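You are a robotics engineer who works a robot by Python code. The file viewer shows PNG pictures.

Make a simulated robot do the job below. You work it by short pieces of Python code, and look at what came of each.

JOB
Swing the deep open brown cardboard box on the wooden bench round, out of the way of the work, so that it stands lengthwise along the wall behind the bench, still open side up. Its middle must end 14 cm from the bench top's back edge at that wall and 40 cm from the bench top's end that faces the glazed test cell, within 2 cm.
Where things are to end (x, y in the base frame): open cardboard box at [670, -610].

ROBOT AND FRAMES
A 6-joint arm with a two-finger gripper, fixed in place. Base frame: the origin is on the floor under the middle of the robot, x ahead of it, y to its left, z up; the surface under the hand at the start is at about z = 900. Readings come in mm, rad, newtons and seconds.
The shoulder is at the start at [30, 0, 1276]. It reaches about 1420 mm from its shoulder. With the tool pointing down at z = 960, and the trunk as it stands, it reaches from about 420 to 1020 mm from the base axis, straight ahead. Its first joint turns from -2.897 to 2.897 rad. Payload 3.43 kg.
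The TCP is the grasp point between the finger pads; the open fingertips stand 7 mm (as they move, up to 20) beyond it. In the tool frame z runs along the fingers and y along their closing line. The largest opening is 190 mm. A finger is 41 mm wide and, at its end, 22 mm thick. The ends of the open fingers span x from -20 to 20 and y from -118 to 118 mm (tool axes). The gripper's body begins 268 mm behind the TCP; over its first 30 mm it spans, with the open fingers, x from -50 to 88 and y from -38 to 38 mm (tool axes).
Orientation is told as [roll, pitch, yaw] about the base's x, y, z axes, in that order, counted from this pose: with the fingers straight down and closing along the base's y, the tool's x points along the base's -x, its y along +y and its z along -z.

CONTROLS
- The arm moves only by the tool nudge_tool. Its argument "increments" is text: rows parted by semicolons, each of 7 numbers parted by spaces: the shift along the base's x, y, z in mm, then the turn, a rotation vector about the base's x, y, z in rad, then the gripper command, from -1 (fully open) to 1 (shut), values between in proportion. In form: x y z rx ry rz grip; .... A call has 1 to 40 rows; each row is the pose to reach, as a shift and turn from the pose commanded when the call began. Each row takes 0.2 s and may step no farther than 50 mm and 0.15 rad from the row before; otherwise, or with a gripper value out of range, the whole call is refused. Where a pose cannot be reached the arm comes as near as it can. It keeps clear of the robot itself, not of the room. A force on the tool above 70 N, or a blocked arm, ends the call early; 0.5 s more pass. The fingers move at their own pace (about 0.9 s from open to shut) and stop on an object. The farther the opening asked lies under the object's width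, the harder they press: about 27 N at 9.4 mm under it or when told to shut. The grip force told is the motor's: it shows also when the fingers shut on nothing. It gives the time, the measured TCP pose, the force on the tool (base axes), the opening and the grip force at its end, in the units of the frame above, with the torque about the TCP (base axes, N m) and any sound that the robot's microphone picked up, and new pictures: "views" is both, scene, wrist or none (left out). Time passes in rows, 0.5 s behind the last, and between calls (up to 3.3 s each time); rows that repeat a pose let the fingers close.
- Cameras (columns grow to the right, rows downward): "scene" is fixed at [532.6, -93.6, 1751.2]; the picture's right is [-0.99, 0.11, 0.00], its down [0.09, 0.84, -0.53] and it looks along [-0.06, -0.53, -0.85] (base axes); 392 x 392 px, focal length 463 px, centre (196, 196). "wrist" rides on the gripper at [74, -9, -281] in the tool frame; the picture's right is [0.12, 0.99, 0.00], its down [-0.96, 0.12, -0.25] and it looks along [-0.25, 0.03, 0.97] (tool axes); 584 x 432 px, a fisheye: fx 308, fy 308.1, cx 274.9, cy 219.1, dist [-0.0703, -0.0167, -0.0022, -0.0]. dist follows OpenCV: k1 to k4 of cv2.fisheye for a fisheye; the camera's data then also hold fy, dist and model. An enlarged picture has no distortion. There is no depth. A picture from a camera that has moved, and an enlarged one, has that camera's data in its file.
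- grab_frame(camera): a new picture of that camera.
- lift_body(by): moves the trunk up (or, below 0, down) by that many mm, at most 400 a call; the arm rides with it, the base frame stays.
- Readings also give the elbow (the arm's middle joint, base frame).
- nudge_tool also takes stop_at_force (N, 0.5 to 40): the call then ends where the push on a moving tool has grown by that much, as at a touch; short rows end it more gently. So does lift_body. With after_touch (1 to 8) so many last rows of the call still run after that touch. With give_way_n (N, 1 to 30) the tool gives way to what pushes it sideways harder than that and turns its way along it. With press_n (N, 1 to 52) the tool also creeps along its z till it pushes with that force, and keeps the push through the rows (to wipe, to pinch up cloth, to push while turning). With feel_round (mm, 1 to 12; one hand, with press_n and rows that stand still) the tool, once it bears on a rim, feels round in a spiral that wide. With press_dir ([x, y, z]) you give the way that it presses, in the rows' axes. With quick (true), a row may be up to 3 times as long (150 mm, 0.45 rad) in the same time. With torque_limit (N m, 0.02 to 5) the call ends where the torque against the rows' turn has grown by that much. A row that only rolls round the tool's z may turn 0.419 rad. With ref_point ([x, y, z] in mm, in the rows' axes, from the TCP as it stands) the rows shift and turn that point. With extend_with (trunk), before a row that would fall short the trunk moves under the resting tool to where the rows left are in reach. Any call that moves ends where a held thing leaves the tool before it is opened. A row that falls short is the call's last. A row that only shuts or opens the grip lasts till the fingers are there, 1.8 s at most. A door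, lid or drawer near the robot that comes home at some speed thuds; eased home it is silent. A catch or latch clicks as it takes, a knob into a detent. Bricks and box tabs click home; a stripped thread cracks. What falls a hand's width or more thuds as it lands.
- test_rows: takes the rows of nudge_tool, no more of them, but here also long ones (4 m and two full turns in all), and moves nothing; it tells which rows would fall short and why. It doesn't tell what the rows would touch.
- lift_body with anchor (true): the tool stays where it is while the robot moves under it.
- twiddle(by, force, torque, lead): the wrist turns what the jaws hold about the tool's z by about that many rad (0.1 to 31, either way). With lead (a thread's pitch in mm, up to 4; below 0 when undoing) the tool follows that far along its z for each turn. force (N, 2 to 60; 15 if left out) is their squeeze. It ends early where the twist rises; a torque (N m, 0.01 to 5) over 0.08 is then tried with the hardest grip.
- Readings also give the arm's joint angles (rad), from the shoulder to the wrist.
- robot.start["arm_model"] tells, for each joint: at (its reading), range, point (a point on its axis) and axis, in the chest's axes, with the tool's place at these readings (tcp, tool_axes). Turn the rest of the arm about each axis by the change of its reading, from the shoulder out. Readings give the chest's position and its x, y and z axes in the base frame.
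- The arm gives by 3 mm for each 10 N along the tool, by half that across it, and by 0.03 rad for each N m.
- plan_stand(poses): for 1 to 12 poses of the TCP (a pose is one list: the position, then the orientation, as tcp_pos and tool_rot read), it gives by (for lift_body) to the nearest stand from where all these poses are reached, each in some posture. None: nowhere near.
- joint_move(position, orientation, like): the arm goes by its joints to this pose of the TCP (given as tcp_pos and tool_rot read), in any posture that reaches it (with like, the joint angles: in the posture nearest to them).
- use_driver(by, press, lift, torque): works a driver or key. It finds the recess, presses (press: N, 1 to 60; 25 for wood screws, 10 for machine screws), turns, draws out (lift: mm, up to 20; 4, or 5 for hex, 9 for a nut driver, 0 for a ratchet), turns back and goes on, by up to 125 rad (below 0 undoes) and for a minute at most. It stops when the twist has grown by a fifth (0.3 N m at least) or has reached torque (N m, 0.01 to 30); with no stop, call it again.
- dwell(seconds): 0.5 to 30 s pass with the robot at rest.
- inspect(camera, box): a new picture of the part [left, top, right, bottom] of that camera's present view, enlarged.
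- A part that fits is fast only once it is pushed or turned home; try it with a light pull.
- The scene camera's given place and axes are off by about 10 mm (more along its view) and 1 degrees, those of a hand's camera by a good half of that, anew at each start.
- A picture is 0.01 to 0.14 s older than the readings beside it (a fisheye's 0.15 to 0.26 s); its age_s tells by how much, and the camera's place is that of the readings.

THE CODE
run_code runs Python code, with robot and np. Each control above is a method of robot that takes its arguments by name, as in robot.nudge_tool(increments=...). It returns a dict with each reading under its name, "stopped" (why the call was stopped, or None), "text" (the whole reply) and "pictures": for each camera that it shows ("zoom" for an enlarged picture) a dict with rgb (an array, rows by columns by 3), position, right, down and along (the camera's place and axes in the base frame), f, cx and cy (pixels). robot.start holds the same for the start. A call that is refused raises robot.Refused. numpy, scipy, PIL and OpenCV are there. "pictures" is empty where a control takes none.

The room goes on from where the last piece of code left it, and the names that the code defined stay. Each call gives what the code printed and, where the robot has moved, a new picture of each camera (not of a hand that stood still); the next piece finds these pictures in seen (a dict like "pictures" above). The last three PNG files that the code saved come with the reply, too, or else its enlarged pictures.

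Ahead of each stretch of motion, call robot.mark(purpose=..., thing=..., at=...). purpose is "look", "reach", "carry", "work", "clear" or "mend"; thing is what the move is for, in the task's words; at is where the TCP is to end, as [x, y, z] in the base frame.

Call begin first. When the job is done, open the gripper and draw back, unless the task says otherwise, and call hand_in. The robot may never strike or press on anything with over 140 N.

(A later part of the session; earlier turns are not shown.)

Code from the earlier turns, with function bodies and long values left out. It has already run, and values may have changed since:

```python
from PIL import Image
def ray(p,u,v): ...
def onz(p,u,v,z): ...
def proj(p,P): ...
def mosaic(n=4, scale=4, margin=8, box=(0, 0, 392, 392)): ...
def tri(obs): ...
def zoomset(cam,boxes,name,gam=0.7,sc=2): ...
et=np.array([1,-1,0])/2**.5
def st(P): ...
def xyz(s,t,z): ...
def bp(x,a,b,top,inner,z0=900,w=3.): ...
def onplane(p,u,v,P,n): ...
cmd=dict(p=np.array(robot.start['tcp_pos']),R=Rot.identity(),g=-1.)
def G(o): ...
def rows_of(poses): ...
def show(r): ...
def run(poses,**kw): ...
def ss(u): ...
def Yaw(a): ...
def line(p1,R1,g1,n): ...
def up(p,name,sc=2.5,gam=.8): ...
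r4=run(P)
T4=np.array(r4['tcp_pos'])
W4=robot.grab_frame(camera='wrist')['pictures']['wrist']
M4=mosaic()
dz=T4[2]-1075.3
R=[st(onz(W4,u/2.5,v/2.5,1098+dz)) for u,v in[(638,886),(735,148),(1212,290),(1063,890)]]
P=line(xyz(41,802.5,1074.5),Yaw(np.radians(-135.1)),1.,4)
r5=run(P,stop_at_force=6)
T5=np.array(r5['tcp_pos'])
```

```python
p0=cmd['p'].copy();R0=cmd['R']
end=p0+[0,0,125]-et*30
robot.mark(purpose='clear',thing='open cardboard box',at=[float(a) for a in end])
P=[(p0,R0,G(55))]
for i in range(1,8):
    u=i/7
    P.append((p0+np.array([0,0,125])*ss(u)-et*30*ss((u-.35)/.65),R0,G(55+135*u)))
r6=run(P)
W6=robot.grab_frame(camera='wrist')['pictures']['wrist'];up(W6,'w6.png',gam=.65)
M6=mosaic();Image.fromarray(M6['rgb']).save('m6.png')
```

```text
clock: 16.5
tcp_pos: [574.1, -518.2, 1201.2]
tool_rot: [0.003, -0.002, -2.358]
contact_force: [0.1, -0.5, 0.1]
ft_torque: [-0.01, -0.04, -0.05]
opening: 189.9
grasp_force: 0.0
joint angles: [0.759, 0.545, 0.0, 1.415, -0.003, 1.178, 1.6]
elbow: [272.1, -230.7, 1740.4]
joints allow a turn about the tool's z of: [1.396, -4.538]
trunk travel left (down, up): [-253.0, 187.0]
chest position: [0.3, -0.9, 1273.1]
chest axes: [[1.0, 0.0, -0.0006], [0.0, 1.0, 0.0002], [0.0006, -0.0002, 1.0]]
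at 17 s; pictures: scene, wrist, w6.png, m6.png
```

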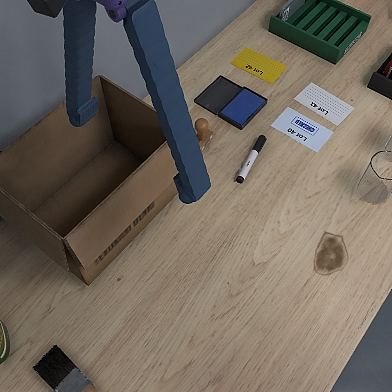

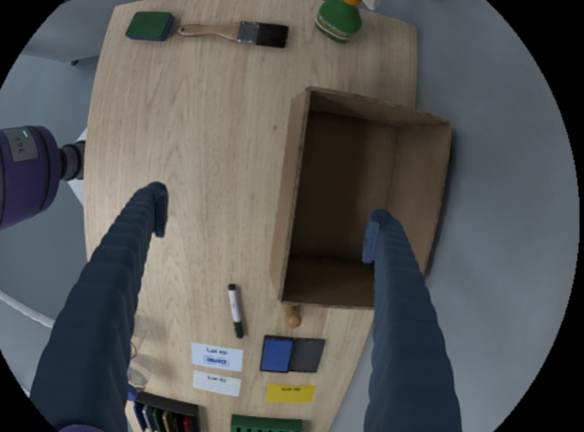

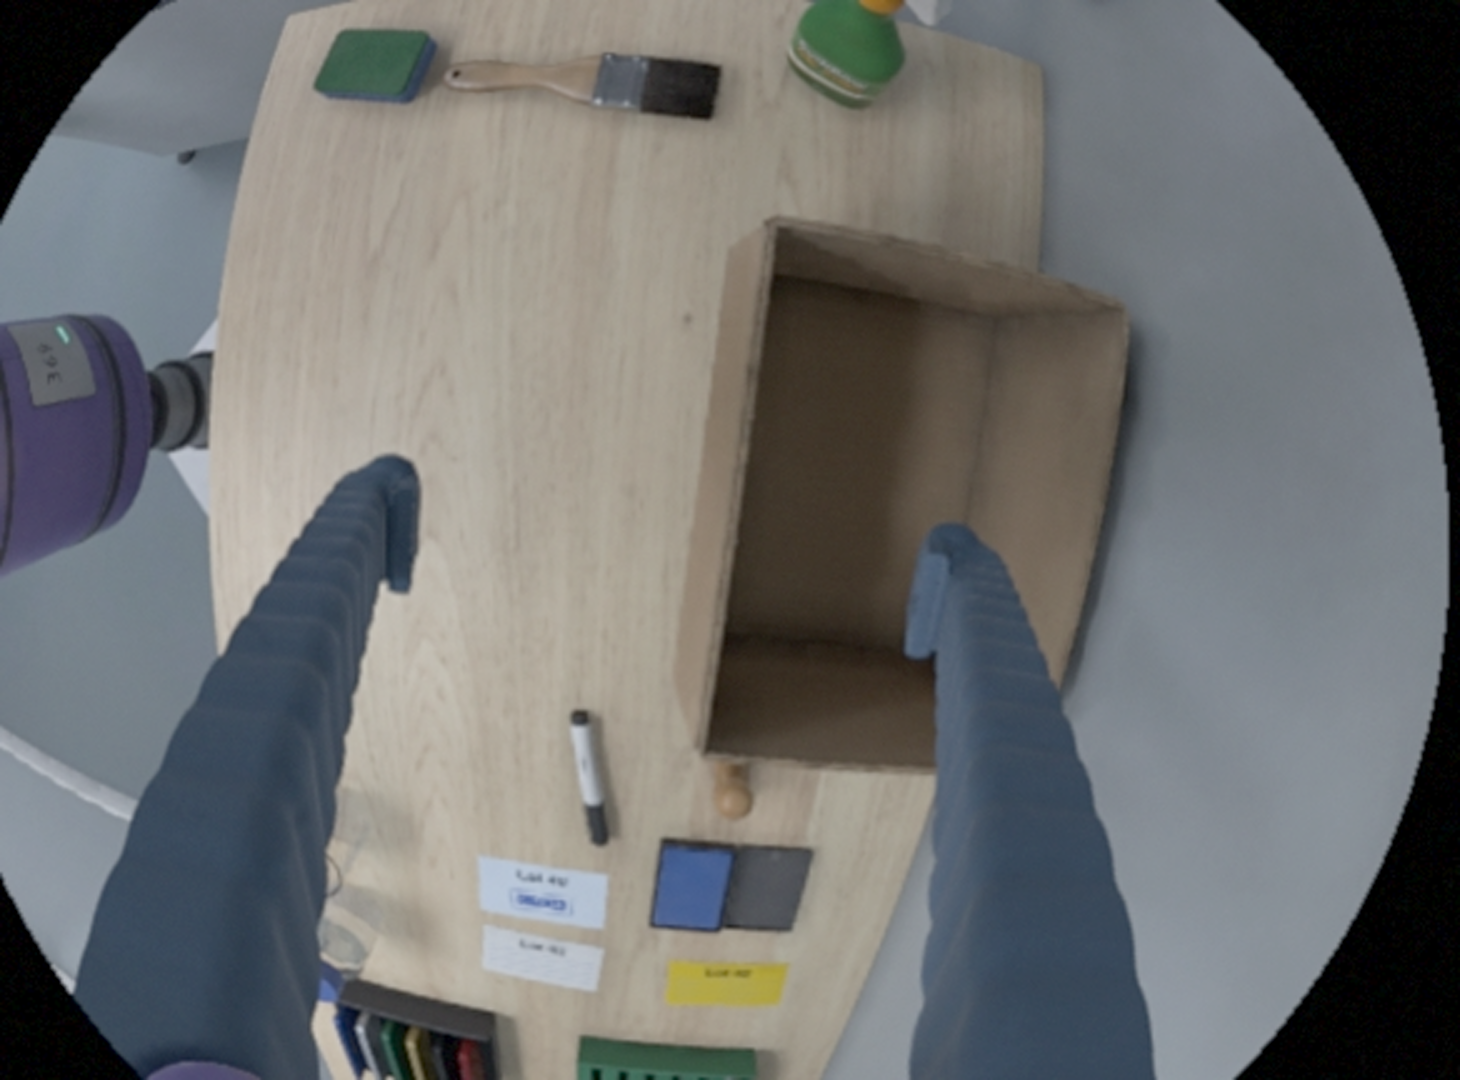

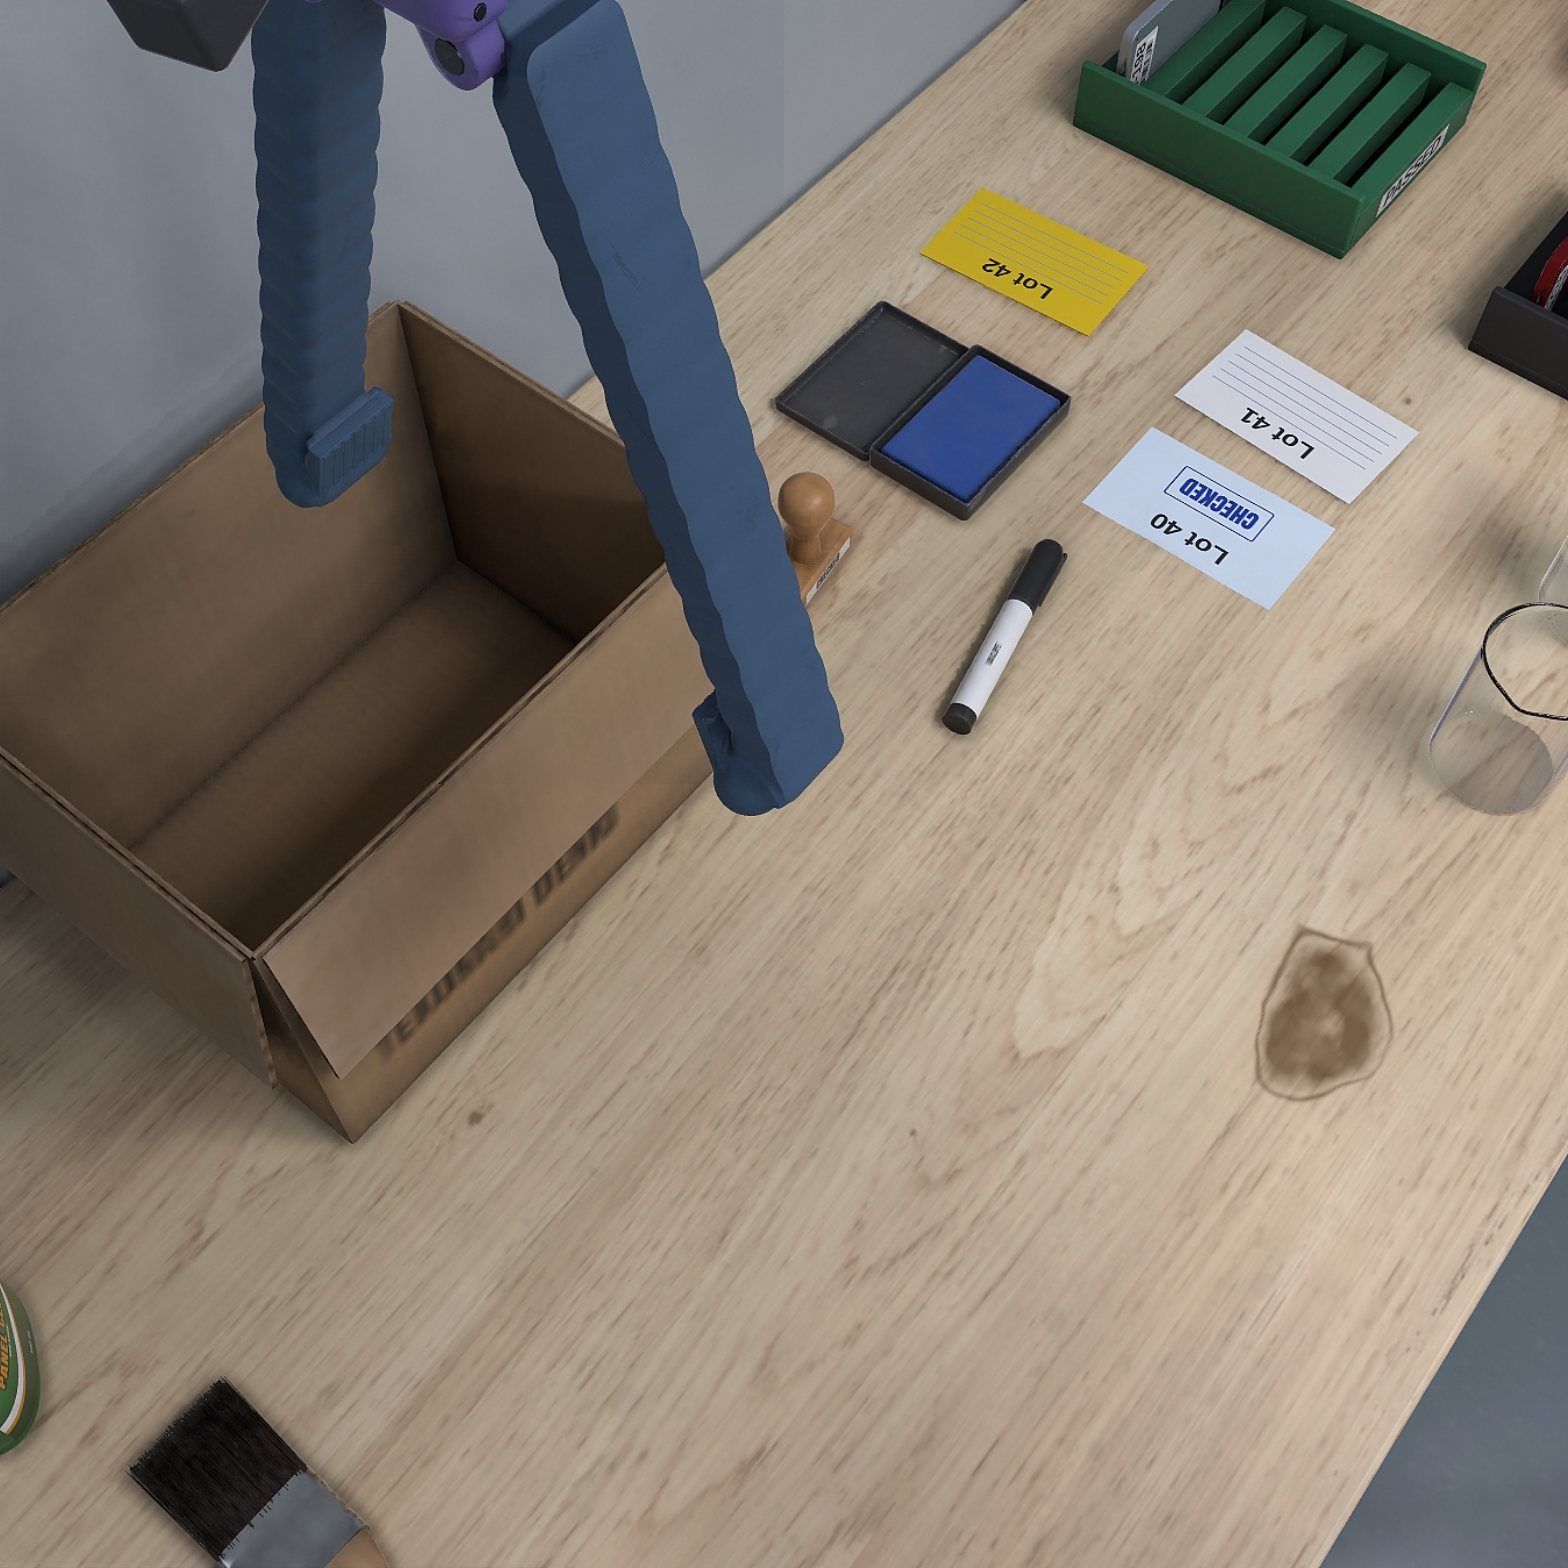

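```python
A,B,C=[onz(W6,u/2.5,v/2.5,1098) for u,v in[(704,751),(775,222),(1121,308)]]
cor=st(onz(W6,1042/2.5,66/2.5,900));bk=st(onz(W6,1040/2.5,270/2.5,900));bk2=st(onz(W6,900/2.5,890/2.5,900));fc=st(onz(W6,288/2.5,16/2.5,900))
m=(A+C)/2
print('wrist',m,st(m),cor,bk,bk2,fc,'angle',np.degrees(np.arctan2(*(B-A)[1::-1])))
Bs,Ds=onz(M6,254,953,1098),onz(M6,398,306,1098)
print('scene',(Bs+Ds)/2,st((Bs+Ds)/2),st((onz(M6,353,1142,900)+onz(M6,458,558,903))/2))
```

```text
wrist [ 668.  -607.5 1098. ] [  42.8  901.9 1098. ] [ 439.3 1041.8  900. ] [ 234.6 1042.7  900. ] [-365.  1037.4  900. ] [441.9 342.2 900. ] angle 44.866264350368425
scene [ 677.2 -618.8 1098. ] [  41.3  916.4 1098. ] [ 42.5 914.8 901.5]
at 17 s; pictures: none, as the robot has not moved
```

Request:
hand_in()

```text
Handed in.
```

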